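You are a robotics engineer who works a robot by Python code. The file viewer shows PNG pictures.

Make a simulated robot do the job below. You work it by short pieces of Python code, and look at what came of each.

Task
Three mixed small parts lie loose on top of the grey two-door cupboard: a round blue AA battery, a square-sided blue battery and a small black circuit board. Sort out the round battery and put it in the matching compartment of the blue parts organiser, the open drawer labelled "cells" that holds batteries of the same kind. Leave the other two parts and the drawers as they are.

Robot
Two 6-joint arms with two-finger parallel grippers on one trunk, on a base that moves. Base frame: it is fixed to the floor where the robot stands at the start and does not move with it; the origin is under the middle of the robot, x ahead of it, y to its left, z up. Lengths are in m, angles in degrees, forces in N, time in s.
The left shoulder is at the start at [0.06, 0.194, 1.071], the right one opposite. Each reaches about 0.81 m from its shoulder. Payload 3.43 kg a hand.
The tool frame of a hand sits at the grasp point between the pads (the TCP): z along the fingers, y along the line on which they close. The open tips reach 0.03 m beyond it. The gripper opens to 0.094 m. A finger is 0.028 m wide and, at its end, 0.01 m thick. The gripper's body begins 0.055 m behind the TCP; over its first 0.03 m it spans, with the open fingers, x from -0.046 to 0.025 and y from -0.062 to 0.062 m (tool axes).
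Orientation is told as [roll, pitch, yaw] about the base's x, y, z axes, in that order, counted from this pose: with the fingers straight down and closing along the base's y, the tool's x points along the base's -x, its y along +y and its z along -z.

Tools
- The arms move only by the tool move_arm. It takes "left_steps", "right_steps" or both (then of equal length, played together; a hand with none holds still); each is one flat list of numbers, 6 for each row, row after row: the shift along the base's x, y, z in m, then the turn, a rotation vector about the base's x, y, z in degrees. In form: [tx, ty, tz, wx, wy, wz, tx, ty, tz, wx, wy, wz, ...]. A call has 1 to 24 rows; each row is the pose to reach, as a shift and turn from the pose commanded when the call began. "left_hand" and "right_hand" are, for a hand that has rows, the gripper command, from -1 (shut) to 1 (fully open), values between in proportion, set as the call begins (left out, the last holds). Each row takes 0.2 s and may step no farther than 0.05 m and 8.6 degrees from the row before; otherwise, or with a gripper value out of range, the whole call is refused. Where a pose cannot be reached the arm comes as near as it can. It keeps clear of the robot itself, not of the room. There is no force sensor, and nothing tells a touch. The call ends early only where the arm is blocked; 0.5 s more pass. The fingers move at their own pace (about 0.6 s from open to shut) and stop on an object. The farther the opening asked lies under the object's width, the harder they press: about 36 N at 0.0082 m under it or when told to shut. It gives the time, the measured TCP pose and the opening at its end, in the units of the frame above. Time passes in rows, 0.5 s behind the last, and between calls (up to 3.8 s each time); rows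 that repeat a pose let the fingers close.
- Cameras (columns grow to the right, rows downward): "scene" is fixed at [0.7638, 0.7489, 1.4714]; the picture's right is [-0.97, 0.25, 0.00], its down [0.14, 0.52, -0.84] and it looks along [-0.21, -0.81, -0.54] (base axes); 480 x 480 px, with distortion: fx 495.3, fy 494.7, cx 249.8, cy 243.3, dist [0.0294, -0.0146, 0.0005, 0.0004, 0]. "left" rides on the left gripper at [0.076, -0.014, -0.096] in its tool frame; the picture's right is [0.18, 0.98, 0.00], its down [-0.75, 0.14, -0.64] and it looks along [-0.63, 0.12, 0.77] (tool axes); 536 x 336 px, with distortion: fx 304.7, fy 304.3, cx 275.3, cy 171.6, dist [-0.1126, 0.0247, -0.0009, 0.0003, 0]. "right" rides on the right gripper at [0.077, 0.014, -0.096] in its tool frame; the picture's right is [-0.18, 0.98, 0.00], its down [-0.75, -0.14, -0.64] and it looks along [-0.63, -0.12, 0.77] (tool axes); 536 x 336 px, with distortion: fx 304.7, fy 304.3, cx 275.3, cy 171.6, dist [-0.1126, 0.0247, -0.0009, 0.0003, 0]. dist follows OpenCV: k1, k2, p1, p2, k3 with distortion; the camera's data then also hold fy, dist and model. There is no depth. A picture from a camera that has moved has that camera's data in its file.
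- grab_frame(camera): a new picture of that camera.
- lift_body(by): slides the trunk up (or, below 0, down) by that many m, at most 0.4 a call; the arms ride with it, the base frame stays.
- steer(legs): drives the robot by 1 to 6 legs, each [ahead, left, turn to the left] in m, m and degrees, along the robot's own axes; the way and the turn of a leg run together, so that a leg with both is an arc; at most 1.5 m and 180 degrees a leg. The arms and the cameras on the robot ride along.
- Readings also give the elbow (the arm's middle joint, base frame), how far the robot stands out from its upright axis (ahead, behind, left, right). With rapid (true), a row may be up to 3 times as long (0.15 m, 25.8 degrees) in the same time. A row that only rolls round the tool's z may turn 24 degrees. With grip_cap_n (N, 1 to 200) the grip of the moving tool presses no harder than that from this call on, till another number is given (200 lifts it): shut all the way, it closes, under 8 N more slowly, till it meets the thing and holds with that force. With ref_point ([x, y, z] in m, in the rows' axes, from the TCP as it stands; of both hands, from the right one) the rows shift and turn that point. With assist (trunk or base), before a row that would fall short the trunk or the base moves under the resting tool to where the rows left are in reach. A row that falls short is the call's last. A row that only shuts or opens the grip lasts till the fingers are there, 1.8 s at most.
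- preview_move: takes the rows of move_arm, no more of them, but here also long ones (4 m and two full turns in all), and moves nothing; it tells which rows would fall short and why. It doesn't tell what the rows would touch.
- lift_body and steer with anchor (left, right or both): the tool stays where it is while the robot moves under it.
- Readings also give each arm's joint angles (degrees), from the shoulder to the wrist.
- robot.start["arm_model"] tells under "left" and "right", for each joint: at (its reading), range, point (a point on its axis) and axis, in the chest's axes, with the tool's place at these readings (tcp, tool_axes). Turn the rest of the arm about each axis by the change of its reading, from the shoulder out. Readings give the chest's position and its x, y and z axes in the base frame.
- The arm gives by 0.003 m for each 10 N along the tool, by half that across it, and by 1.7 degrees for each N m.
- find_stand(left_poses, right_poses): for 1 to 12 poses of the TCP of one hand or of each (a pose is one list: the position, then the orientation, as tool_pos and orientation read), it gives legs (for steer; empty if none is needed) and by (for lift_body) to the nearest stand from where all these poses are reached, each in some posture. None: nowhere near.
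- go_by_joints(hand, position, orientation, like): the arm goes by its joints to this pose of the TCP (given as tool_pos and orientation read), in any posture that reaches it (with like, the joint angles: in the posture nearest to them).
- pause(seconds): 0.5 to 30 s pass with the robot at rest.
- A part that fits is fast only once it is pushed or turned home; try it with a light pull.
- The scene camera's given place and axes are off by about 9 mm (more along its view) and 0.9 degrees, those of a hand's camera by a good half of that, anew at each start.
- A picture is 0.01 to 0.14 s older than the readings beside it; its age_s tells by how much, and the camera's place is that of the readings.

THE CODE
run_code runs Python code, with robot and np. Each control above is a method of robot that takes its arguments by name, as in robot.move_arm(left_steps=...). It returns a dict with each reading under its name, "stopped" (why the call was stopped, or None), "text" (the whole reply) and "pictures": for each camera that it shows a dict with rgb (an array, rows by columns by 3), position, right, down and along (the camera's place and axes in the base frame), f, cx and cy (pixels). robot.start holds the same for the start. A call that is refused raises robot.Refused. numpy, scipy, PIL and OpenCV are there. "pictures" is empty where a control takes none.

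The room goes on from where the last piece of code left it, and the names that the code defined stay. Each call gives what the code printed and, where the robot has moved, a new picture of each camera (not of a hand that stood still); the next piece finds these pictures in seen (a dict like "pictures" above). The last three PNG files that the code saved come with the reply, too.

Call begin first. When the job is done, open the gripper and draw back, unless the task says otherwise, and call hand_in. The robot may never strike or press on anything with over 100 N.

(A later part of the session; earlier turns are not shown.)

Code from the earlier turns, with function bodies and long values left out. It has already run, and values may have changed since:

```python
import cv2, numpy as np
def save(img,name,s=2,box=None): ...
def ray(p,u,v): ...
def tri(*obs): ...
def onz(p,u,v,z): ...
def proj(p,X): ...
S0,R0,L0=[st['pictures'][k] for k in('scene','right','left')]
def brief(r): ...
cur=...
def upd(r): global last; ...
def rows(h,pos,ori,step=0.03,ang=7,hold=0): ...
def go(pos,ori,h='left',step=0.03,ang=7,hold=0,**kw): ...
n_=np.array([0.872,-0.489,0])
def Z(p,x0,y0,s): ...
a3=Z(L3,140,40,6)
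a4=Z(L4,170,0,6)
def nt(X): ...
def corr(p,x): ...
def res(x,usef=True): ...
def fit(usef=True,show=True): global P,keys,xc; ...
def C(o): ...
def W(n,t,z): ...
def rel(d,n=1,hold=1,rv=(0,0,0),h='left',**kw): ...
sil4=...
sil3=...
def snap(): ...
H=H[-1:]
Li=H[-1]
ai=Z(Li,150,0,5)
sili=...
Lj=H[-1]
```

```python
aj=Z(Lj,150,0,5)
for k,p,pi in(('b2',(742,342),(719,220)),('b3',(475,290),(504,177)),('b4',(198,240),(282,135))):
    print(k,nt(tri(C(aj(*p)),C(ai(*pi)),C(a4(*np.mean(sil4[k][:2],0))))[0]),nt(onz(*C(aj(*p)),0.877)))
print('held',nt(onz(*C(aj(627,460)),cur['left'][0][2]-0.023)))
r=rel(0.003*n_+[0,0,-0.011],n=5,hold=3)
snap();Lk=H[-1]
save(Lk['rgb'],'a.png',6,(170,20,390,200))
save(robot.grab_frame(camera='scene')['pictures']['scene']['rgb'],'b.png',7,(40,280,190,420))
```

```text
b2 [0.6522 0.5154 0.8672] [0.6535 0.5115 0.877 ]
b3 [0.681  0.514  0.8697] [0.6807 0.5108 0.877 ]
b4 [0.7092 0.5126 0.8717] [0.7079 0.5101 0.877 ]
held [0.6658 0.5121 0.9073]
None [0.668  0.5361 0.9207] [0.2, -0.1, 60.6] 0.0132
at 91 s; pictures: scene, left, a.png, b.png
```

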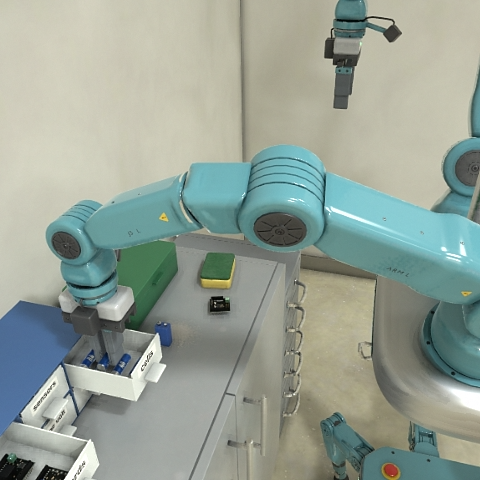

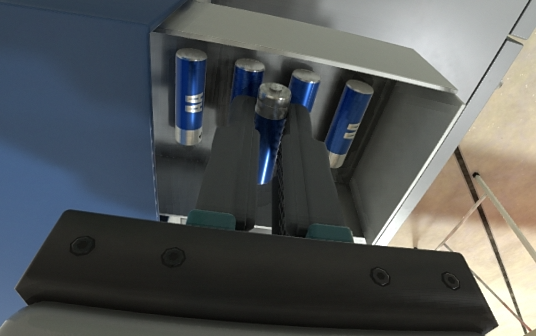

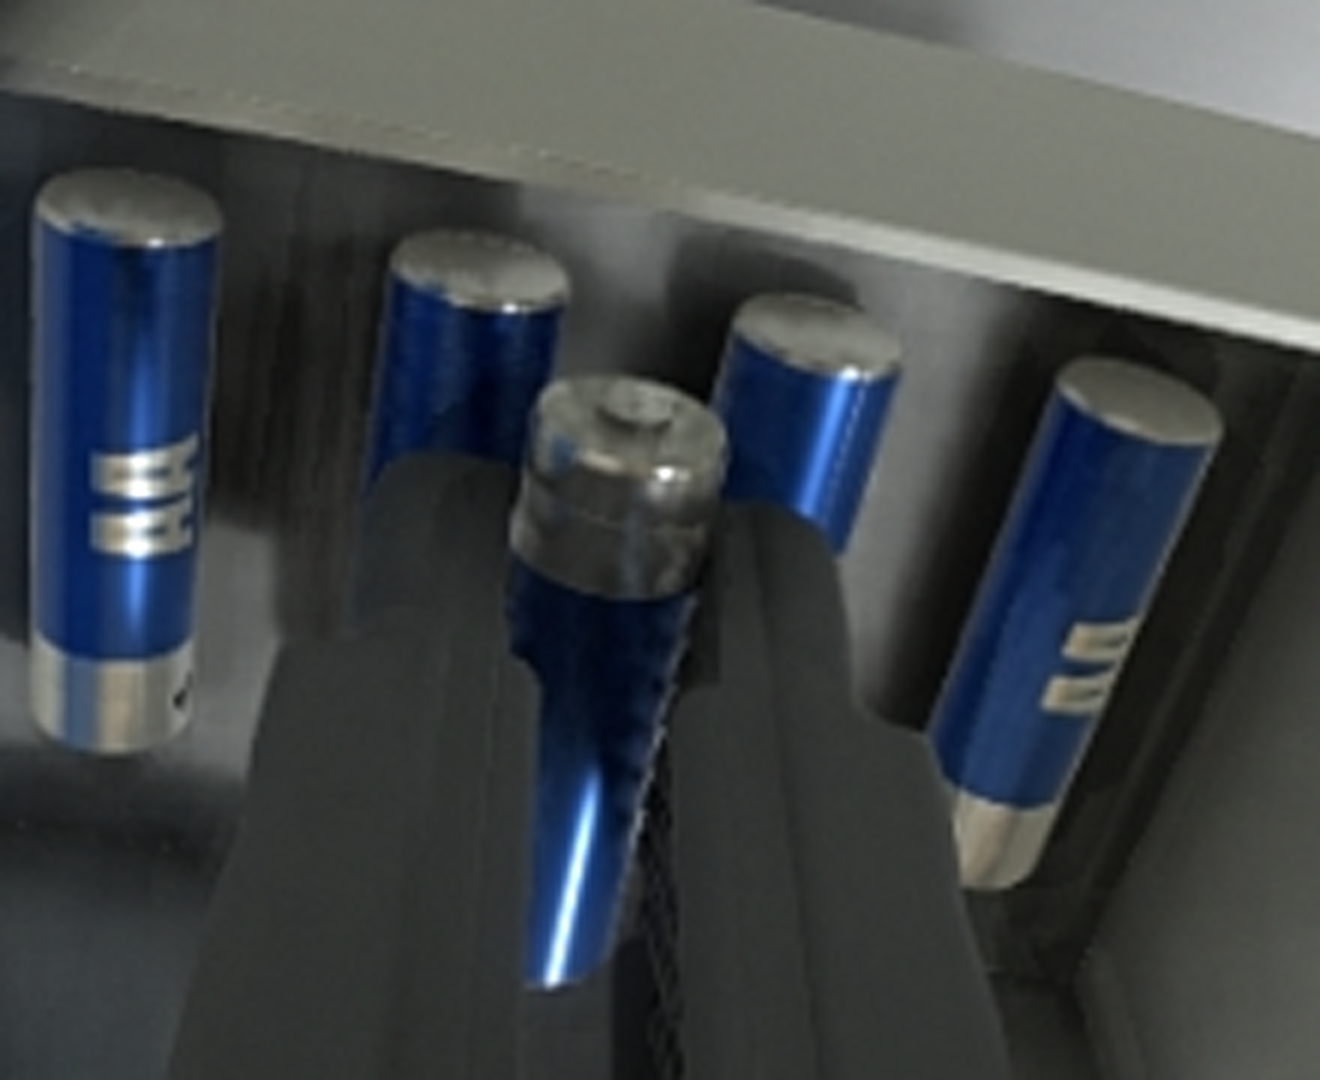

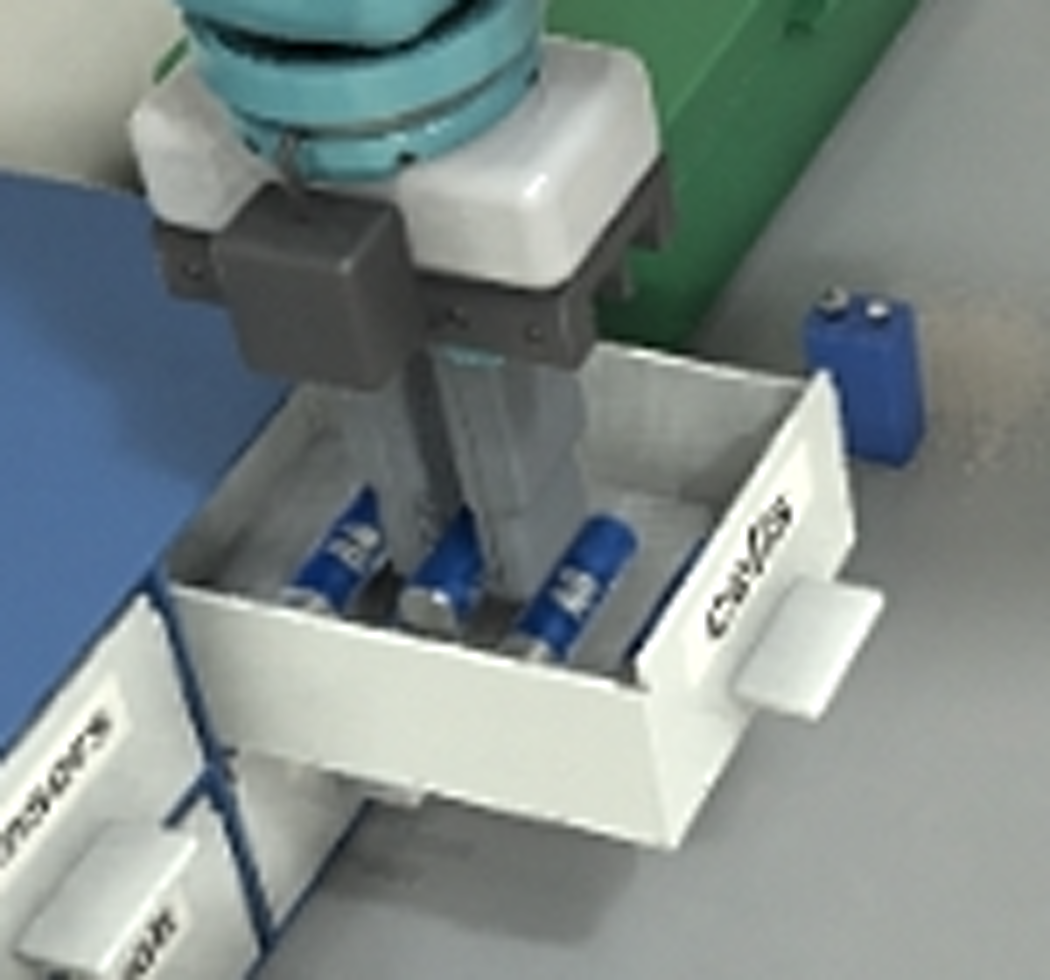

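```python
r=rel(-0.001*n_+[0,0,-0.0035],n=3,hold=3)
snap();Ll=H[-1]
save(Ll['rgb'],'a.png',6,(170,20,390,200))
```

```text
None [0.6673 0.5349 0.9173] [0.2, -0.1, 60.6] 0.0132
at 92 s; pictures: scene, left, a.png
```

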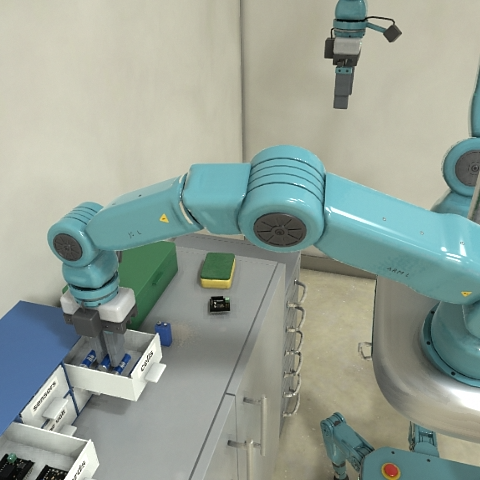

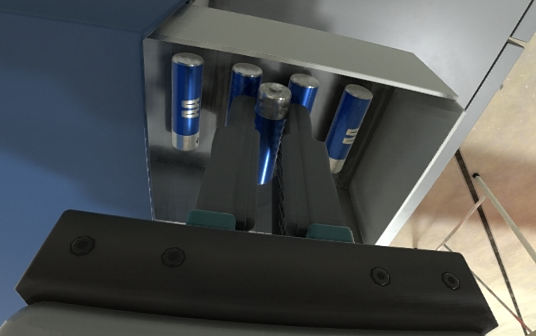

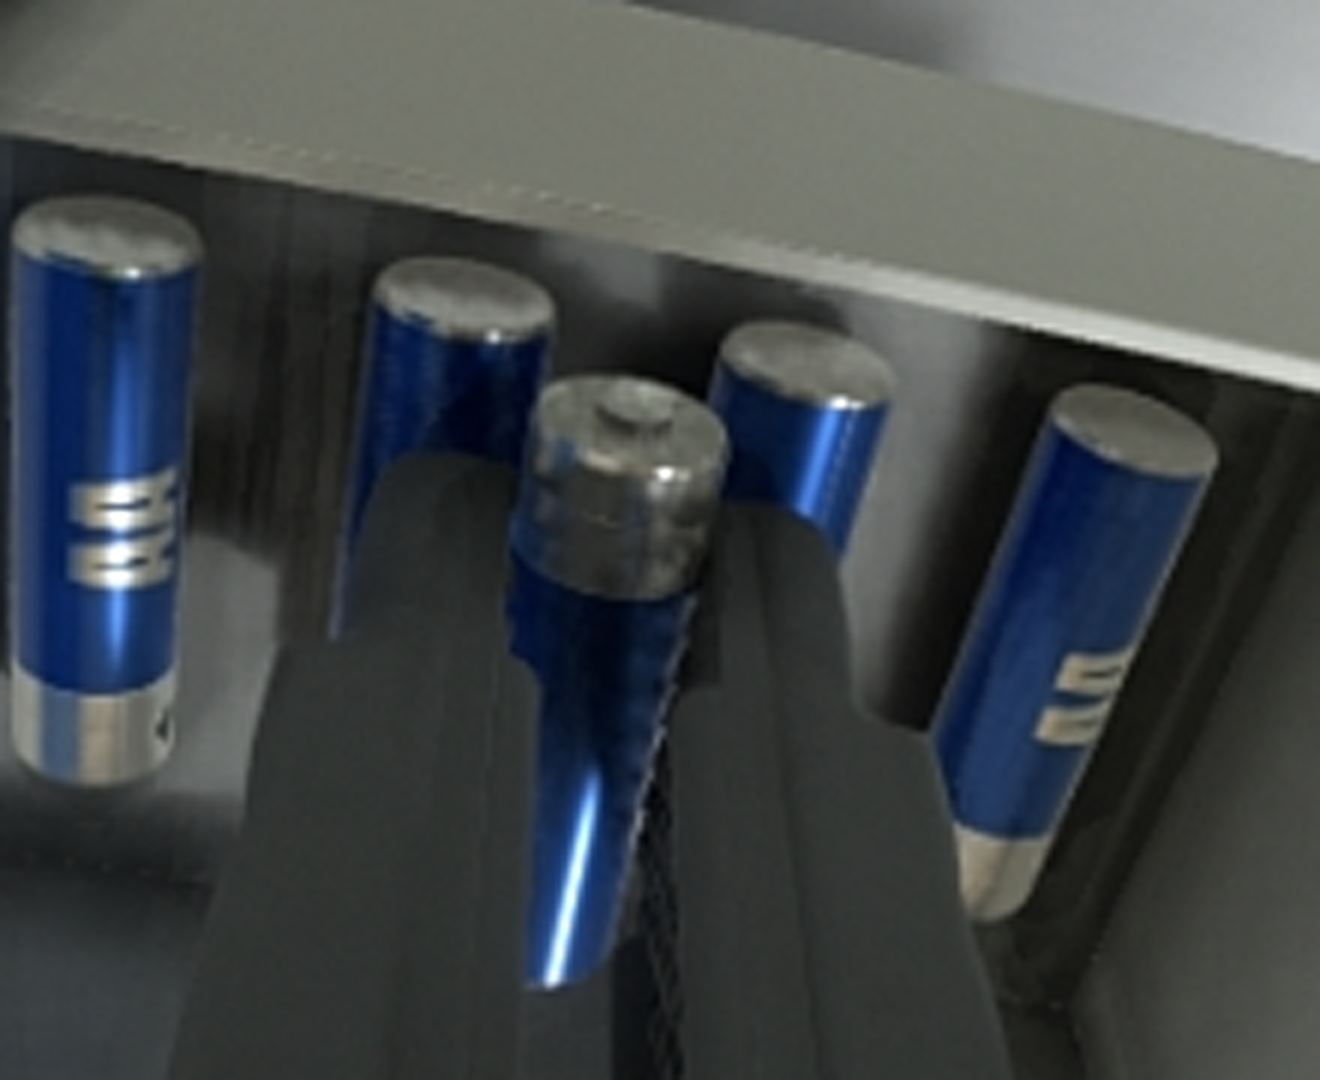

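```python
r=rel([0,0,0],hold=5,left_hand=0.020/0.047-1)
r=robot.pause(seconds=1);upd(r)
Lm=robot.grab_frame(camera='left')['pictures']['left']
save(Lm['rgb'],'a.png',6,(170,20,390,200))
```

```text
None [0.6674 0.5348 0.9173] [0.2, -0.1, 60.6] 0.0201
at 95 s; pictures: scene, left, a.png
```

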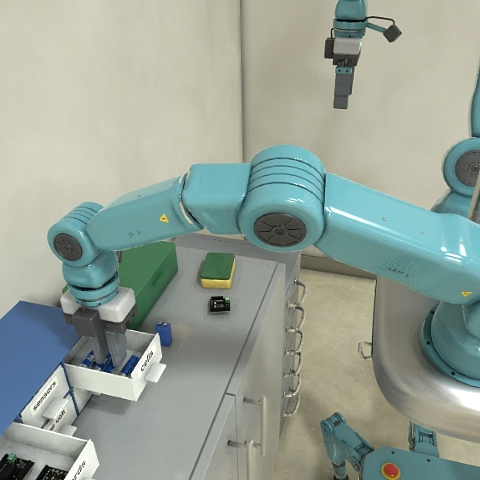

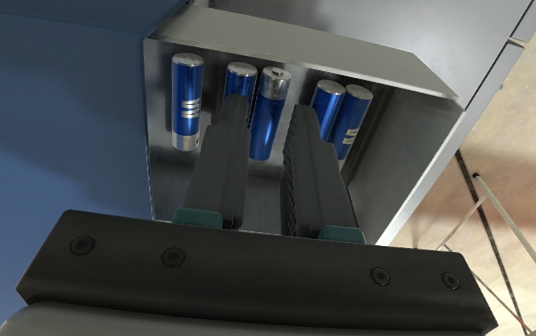

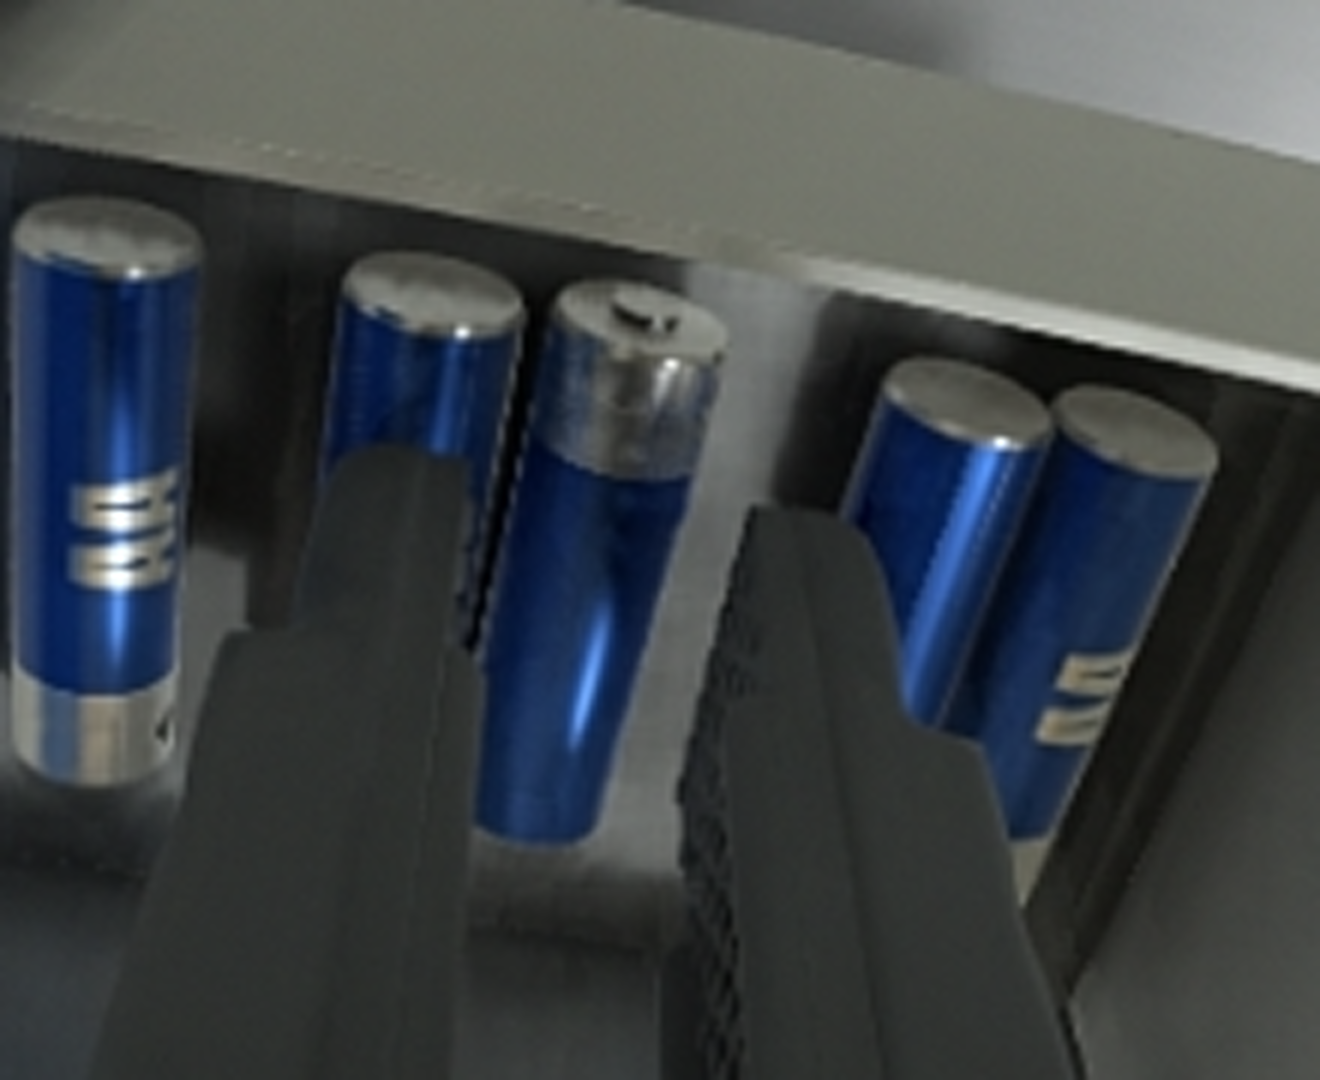

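```python
r=rel([0,0,0.06],n=8,hold=1)
r=go(W(0.655,0.545,0.985),[0,0,60.7],step=0.01,hold=4,left_hand=0.06/0.047-1)
Ln=robot.grab_frame(camera='left')['pictures']['left']
save(Ln['rgb'],'a.png',5,(150,0,410,200))
save(np.hstack([S0['rgb'][300:420,40:190],robot.grab_frame(camera='scene')['pictures']['scene']['rgb'][300:420,40:190]]),'b.png',5)
```

```text
None [0.6661 0.5342 0.9764] [0.2, 0.0, 60.6] 0.0201
None [0.8394, 0.156, 0.9862] [0.2, 0.0, 60.6] 0.0602 [4.9, 47.6, 0.0, 58.5, -21.0, 73.5, 90.8] [0.178, 0.1922, 1.0711]
at 98 s; pictures: scene, left, a.png, b.png
```

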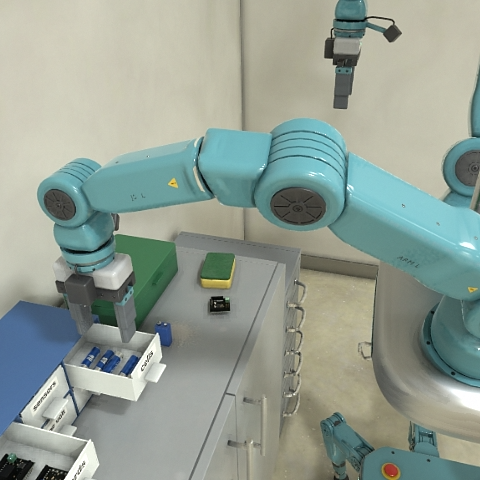

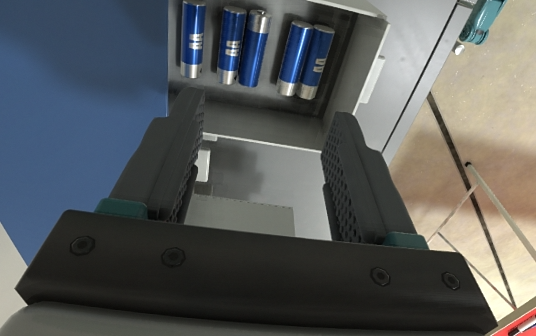

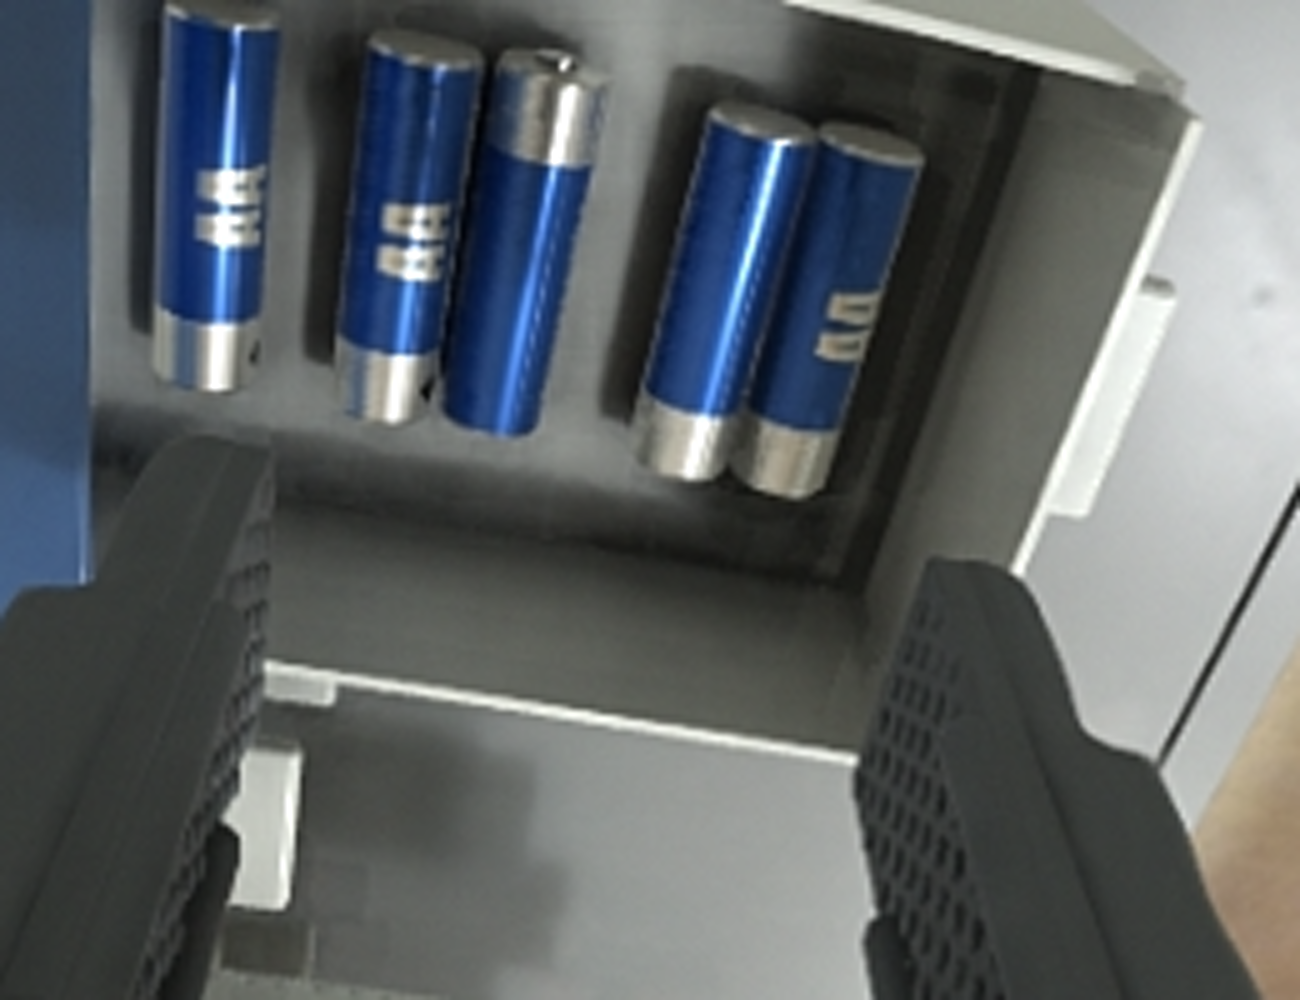

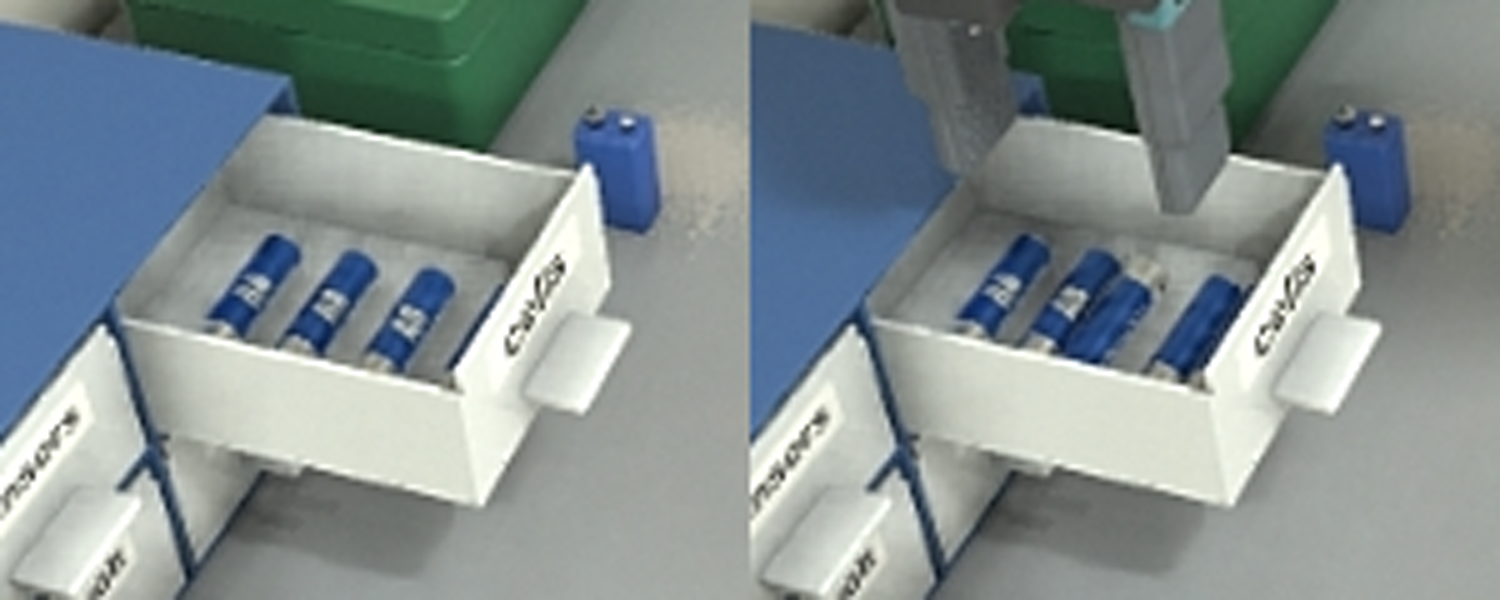

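```python
an=Z(Ln,150,0,5)
for k,p in dict(b1=(870,143),b2=(765,122),new=(553,68),b3=(427,50)).items(): print(k,nt(onz(*C(an(*p)),0.877)))
r=go(W(0.638,0.536,0.975),[0,0,60.7],step=0.01,hold=5,left_hand=-1,grip_cap_n=10)
r=go(W(0.638,0.536,0.925),[0,0,60.7],step=0.007,hold=2)
print(nt(cur['left'][0]))
Lo=robot.grab_frame(camera='left')['pictures']['left']
save(Lo['rgb'],'a.png',5,(150,0,410,200))
```

```text
b1 [0.6254 0.5146 0.877 ]
b2 [0.6394 0.5146 0.877 ]
new [0.6671 0.5129 0.877 ]
b3 [0.6828 0.5135 0.877 ]
None [0.8168, 0.1535, 0.9745] [0.0, -0.3, 60.7] 0.03 [4.4, 43.8, 0.0, 68.9, -22.1, 67.1, 94.0] [0.1777, 0.1925, 1.0711]
None [0.82, 0.1564, 0.9258] [-0.2, 0.1, 60.8] 0.0006 [6.7, 47.6, 0.0, 70.9, -22.8, 60.9, 94.2] [0.1775, 0.1925, 1.0711]
[0.6386 0.5374 0.9258]
at 103 s; pictures: scene, left, a.png
```

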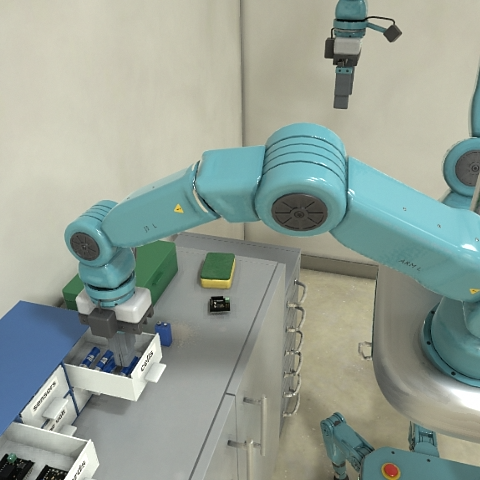

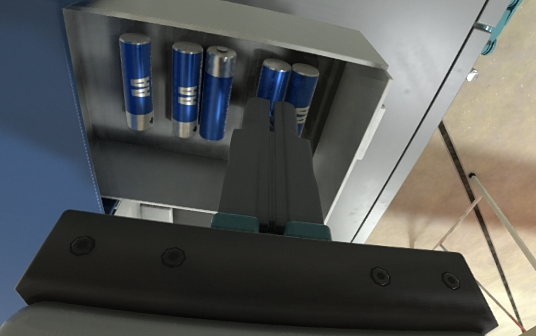

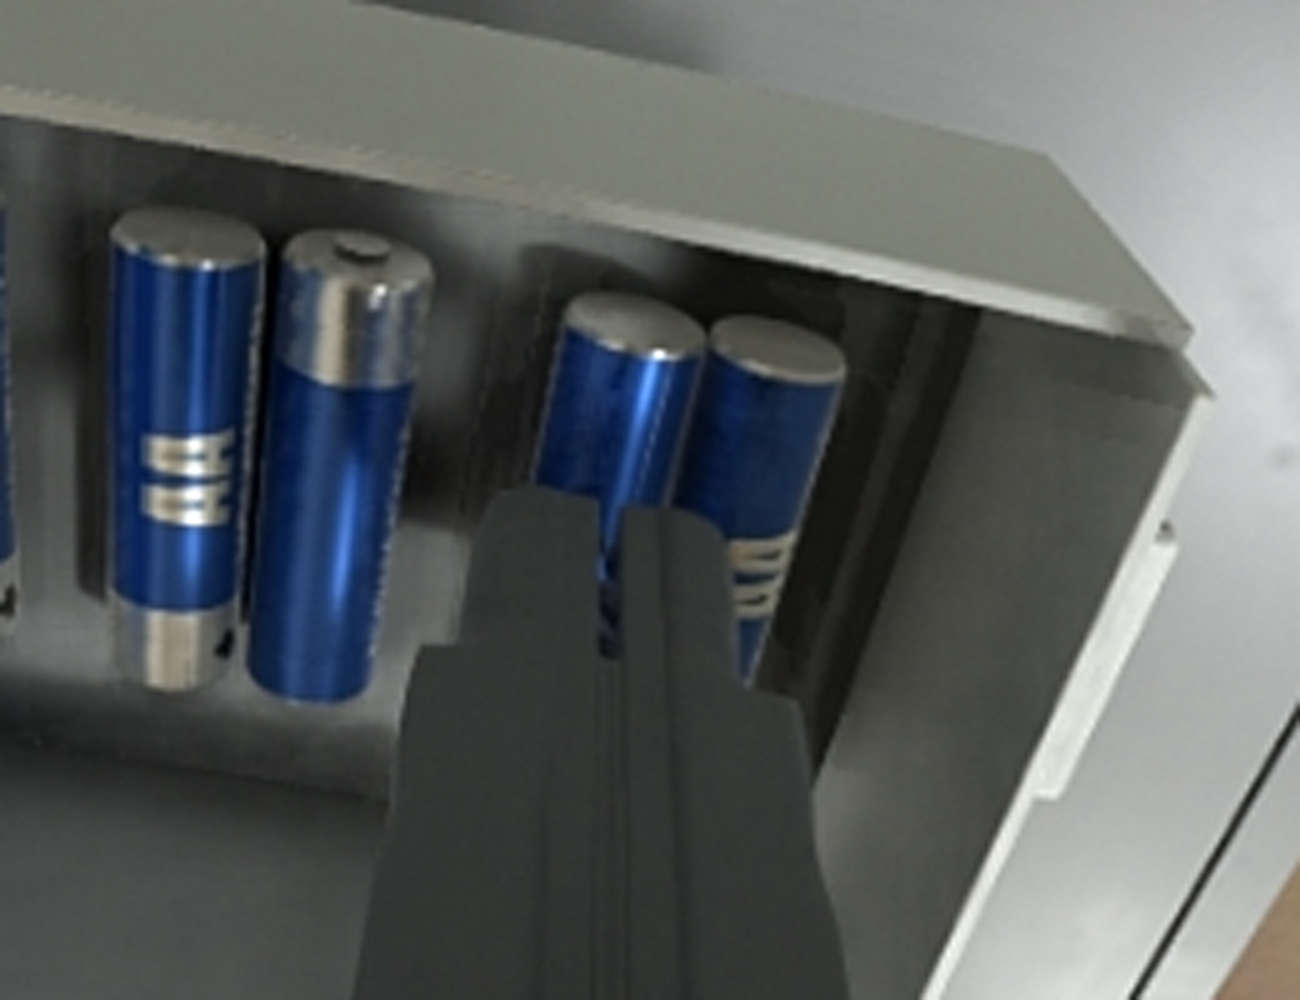

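```python
r=rel(-0.001*n_+[0,0,-0.007],n=3,hold=3,left_hand=-1,grip_cap_n=20)
zs=[cur['left'][0][2]];ims=[]
for i in range(6):
    r=rel([0,0,-0.0012],hold=2);zs.append(cur['left'][0][2])
    ims.append(robot.grab_frame(camera='left')['pictures']['left'])
    if len(zs)>2 and zs[-3]-zs[-1]<0.0005: break
    if zs[-1]<0.9135: break
save(np.hstack([p['rgb'][30:170,190:350] for p in ims[-3:]]),'a.png',3.5)
```

```text
None [0.6374 0.537  0.918 ] [-0.2, 0.1, 60.8] 0.0006
None [0.6378 0.5376 0.9167] [-0.2, 0.1, 60.8] 0.0006
None [0.6374 0.5388 0.9168] [-0.2, 0.1, 60.8] 0.0006
None [0.6376 0.5387 0.9144] [-0.1, 0.1, 60.8] 0.0006
None [0.6382 0.5384 0.9137] [-0.2, 0.1, 60.8] 0.0006
None [0.638  0.5384 0.9136] [-0.2, 0.1, 60.8] 0.0006
None [0.6377 0.5385 0.9134] [-0.2, 0.1, 60.8] 0.0006
at 108 s; pictures: scene, left, a.png
```

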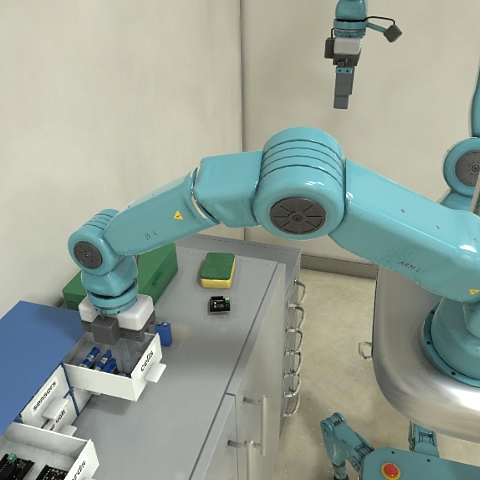

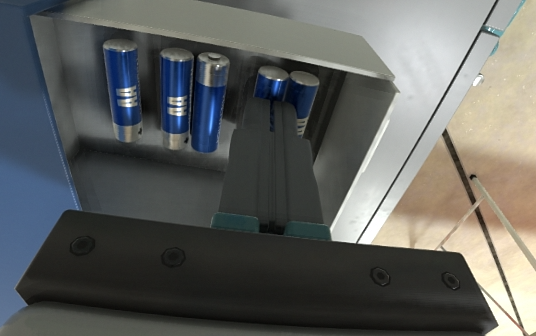

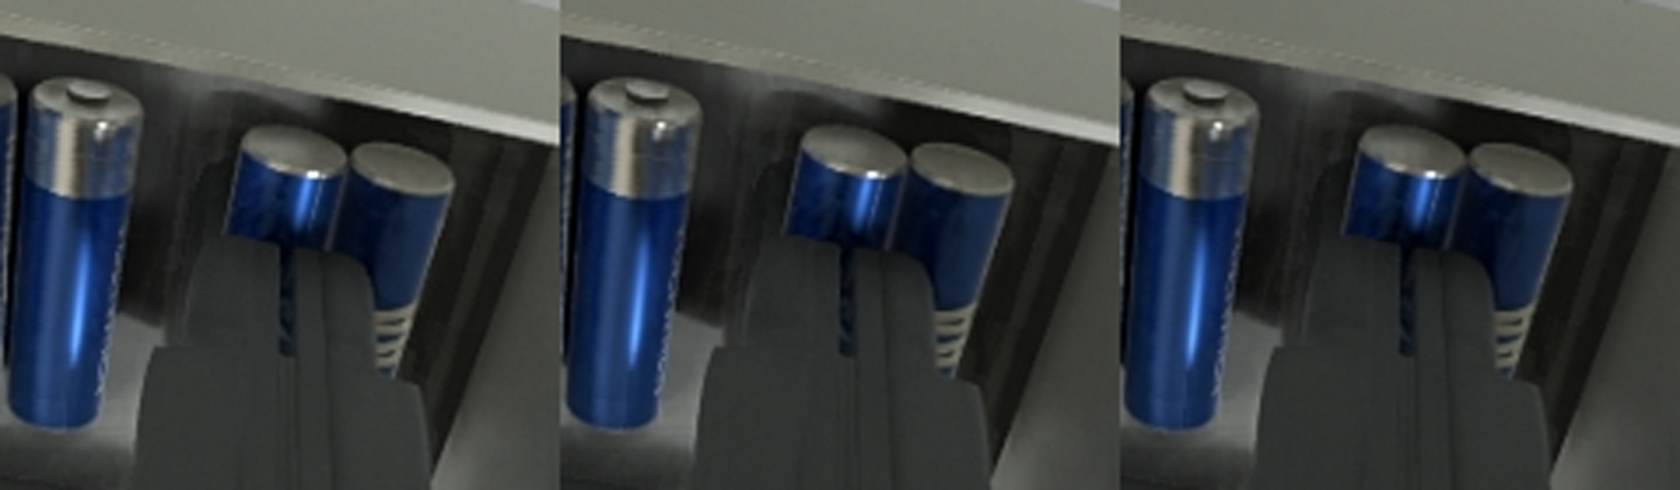

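```python
r=rel(0.005*n_+[0,0,0.0008],n=4,hold=2)
A=[robot.grab_frame(camera='left')['pictures']['left']]
r=rel(0.005*n_,n=4,hold=2)
A.append(robot.grab_frame(camera='left')['pictures']['left'])
save(np.hstack([p['rgb'][30:170,190:370] for p in A]),'a.png',4.5)
```

```text
None [0.6435 0.5399 0.9127] [-0.2, 0.1, 60.8] 0.0006
None [0.6476 0.5397 0.9127] [-0.2, 0.2, 60.8] 0.0006
at 111 s; pictures: scene, left, a.png
```

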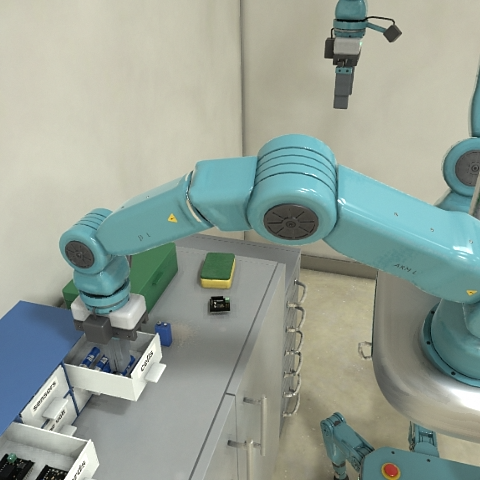

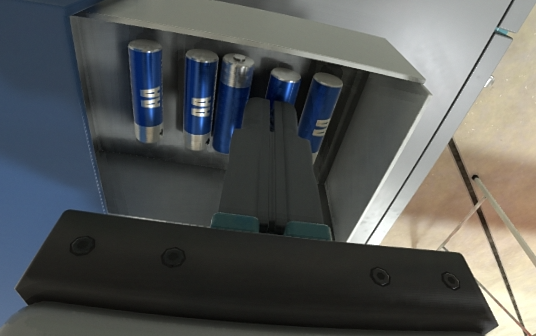

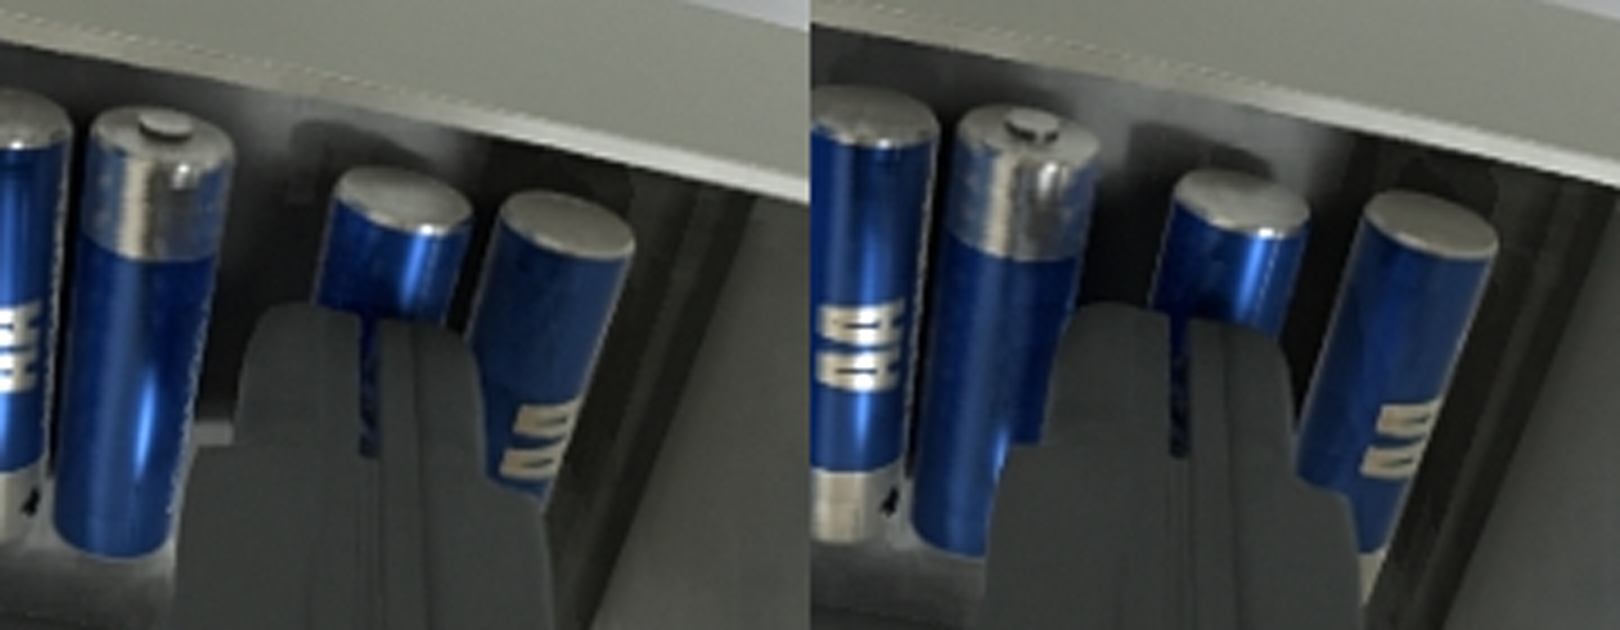

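```python
r=rel([0,0,0.007],n=3,hold=1)
r=rel(-0.007*n_,n=3,hold=1)
r=rel([0,0,-0.007],n=5,hold=2)
A=[robot.grab_frame(camera='left')['pictures']['left']]
r=rel(0.007*n_,n=5,hold=2)
A.append(robot.grab_frame(camera='left')['pictures']['left'])
r=rel(0.005*n_,n=4,hold=2)
A.append(robot.grab_frame(camera='left')['pictures']['left'])
save(np.hstack([p['rgb'][30:170,190:370] for p in A]),'a.png',3.2)
```

```text
None [0.6473 0.54   0.9186] [-0.2, 0.1, 60.8] 0.0006
None [0.6414 0.5385 0.9189] [-0.2, 0.1, 60.8] 0.0006
None [0.6405 0.5392 0.9118] [-0.2, 0.1, 60.8] 0.0006
None [0.6477 0.5391 0.9129] [-0.1, 0.0, 60.8] 0.0007
None [0.6537 0.5392 0.9127] [-0.2, 0.1, 60.8] 0.0002
at 117 s; pictures: scene, left, a.png
```

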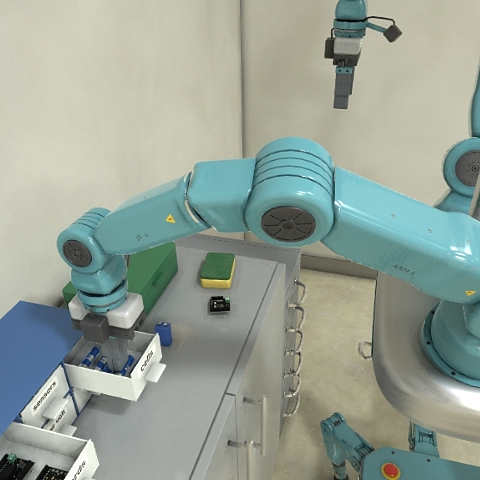

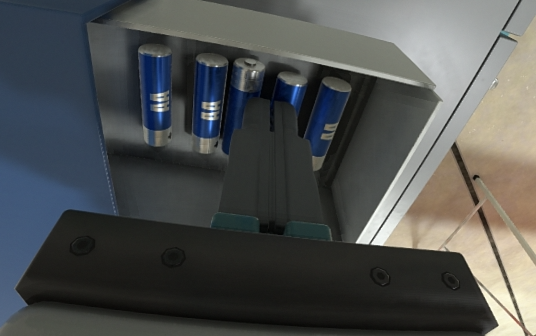

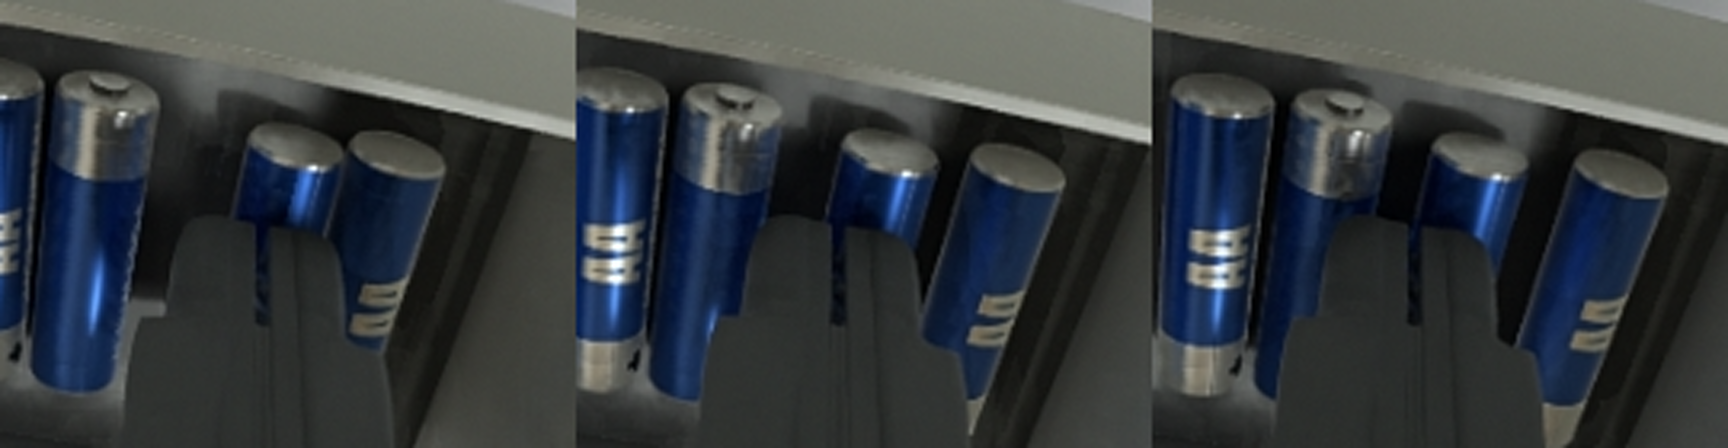

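```python
A=[]
for i in range(3):
    r=rel([0,0,0.0025],n=3,hold=1)
    A.append(robot.grab_frame(camera='left')['pictures']['left'])
robot.pause(seconds=2)
A.append(robot.grab_frame(camera='left')['pictures']['left'])
save(np.hstack([p['rgb'][30:170,220:370] for p in A]),'a.png',3)
```

```text
None [0.6522 0.5393 0.9144] [-0.2, 0.1, 60.8] 0.0004
None [0.6538 0.5382 0.9181] [-0.2, 0.1, 60.8] 0.0004
None [0.6547 0.5384 0.9196] [-0.2, 0.1, 60.8] 0.0004
at 122 s; pictures: scene, left, a.png
```

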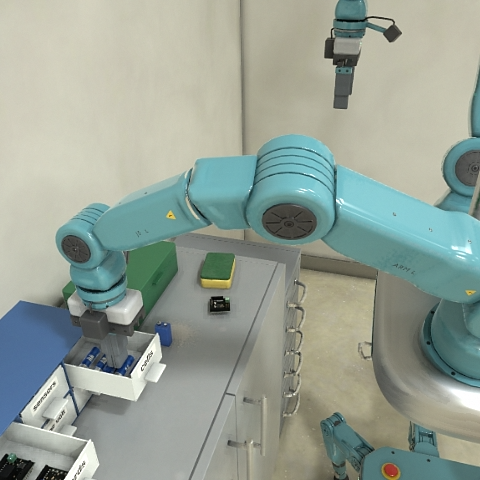

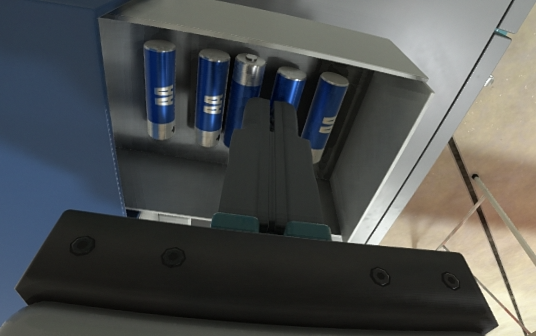

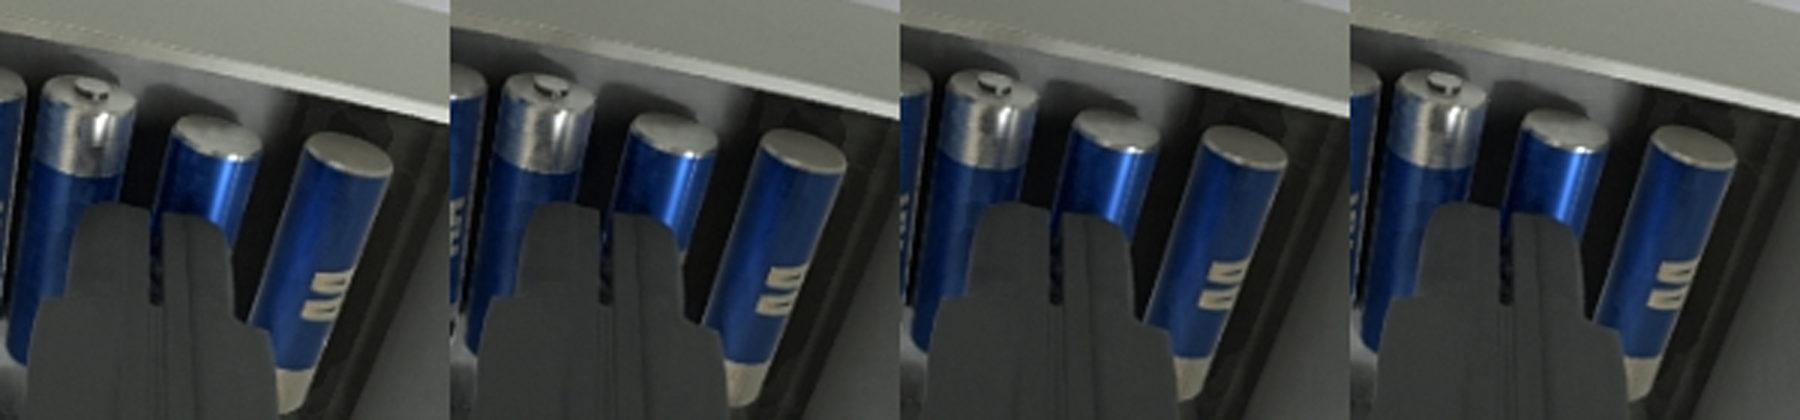

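```python
r=rel([0,0,0.003],n=2,hold=1)
r=rel(-0.0105*n_,n=4,hold=1)
A=[robot.grab_frame(camera='left')['pictures']['left']]
r=rel([0,0,-0.006],n=4,hold=2)
for i in range(5):
    if cur['left'][0][2]<0.9140: break
    r=rel([0,0,-0.0012],hold=2)
A.append(robot.grab_frame(camera='left')['pictures']['left'])
r=rel(0.006*n_+[0,0,-0.0008],n=5,hold=2)
A.append(robot.grab_frame(camera='left')['pictures']['left'])
save(np.hstack([p['rgb'][30:170,190:370] for p in A]),'a.png',3.2)
```

```text
None [0.654  0.5386 0.9224] [-0.2, 0.1, 60.8] 0.0004
None [0.6426 0.537  0.9229] [-0.2, 0.1, 60.8] 0.0004
None [0.6425 0.5364 0.9157] [-0.1, 0.1, 60.8] 0.0004
None [0.6421 0.5373 0.9152] [-0.2, 0.1, 60.8] 0.0004
None [0.6434 0.5382 0.9137] [-0.2, 0.1, 60.8] 0.0004
None [0.6482 0.5376 0.9135] [-0.2, 0.1, 60.8] 0.0004
at 128 s; pictures: scene, left, a.png
```

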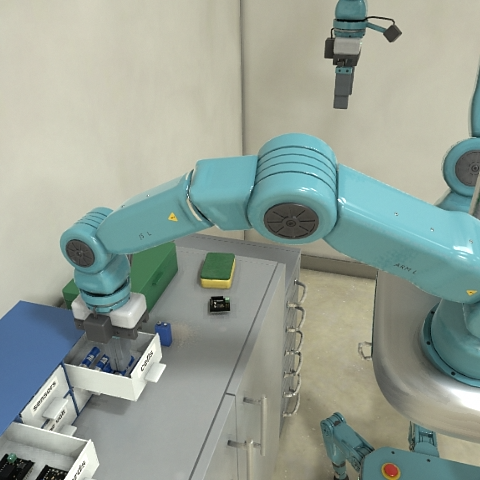

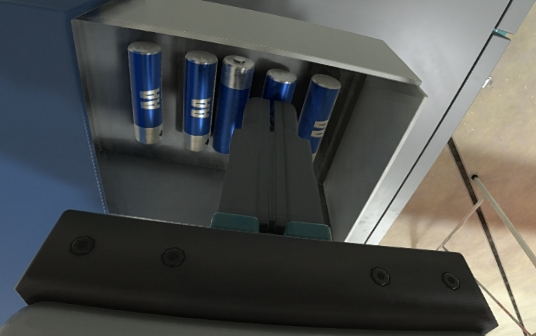

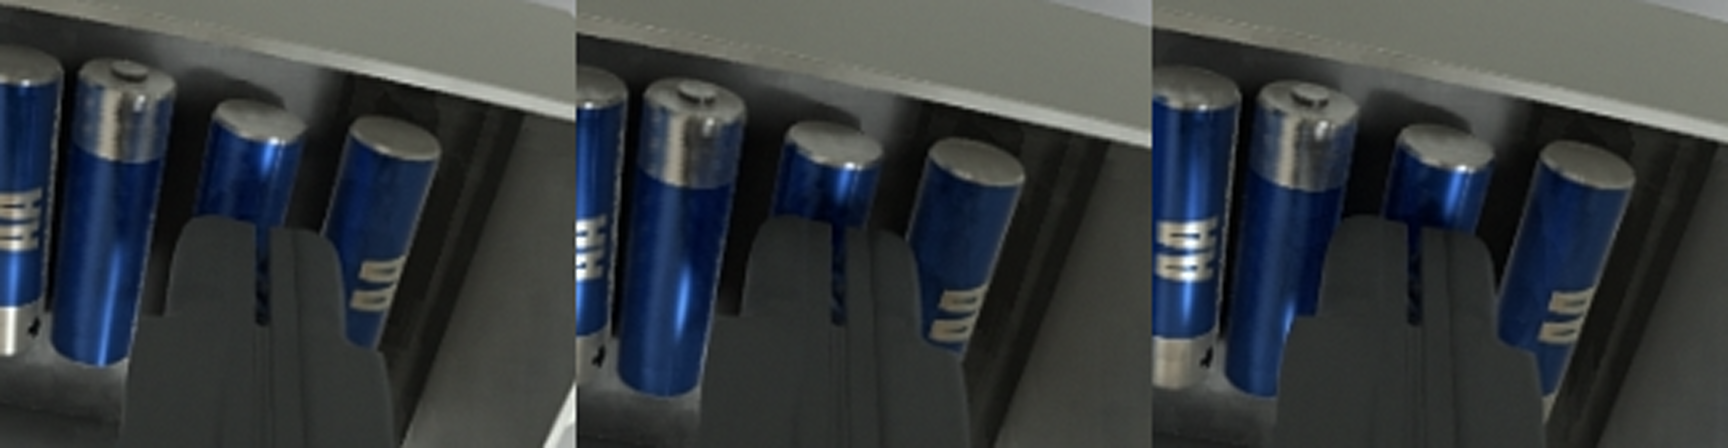

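```python
r=rel([0,0,0.006],n=3,hold=1)
r=rel(-0.0045*n_,n=3,hold=1)
r=rel([0,0,-0.0055],n=5,hold=2)
r=rel([0,0,-0.0018],n=2,hold=2)
A=[robot.grab_frame(camera='left')['pictures']['left']]
r=rel(0.005*n_,n=5,hold=2)
A.append(robot.grab_frame(camera='left')['pictures']['left'])
r=rel(0.004*n_,n=4,hold=2)
A.append(robot.grab_frame(camera='left')['pictures']['left'])
save(np.hstack([p['rgb'][30:170,190:370] for p in A]),'a.png',3.2)
```

```text
None [0.6496 0.5387 0.9197] [-0.2, 0.1, 60.8] 0.0004
None [0.6441 0.5386 0.9195] [-0.2, 0.1, 60.8] 0.0004
None [0.645  0.5391 0.9156] [-0.2, 0.1, 60.8] 0.0004
None [0.6441 0.5377 0.9128] [-0.2, 0.1, 60.8] 0.0004
None [0.6496 0.5383 0.913 ] [-0.2, 0.0, 60.8] 0.0004
None [0.6525 0.5389 0.9126] [-0.1, 0.1, 60.8] 0.0005
at 135 s; pictures: scene, left, a.png
```

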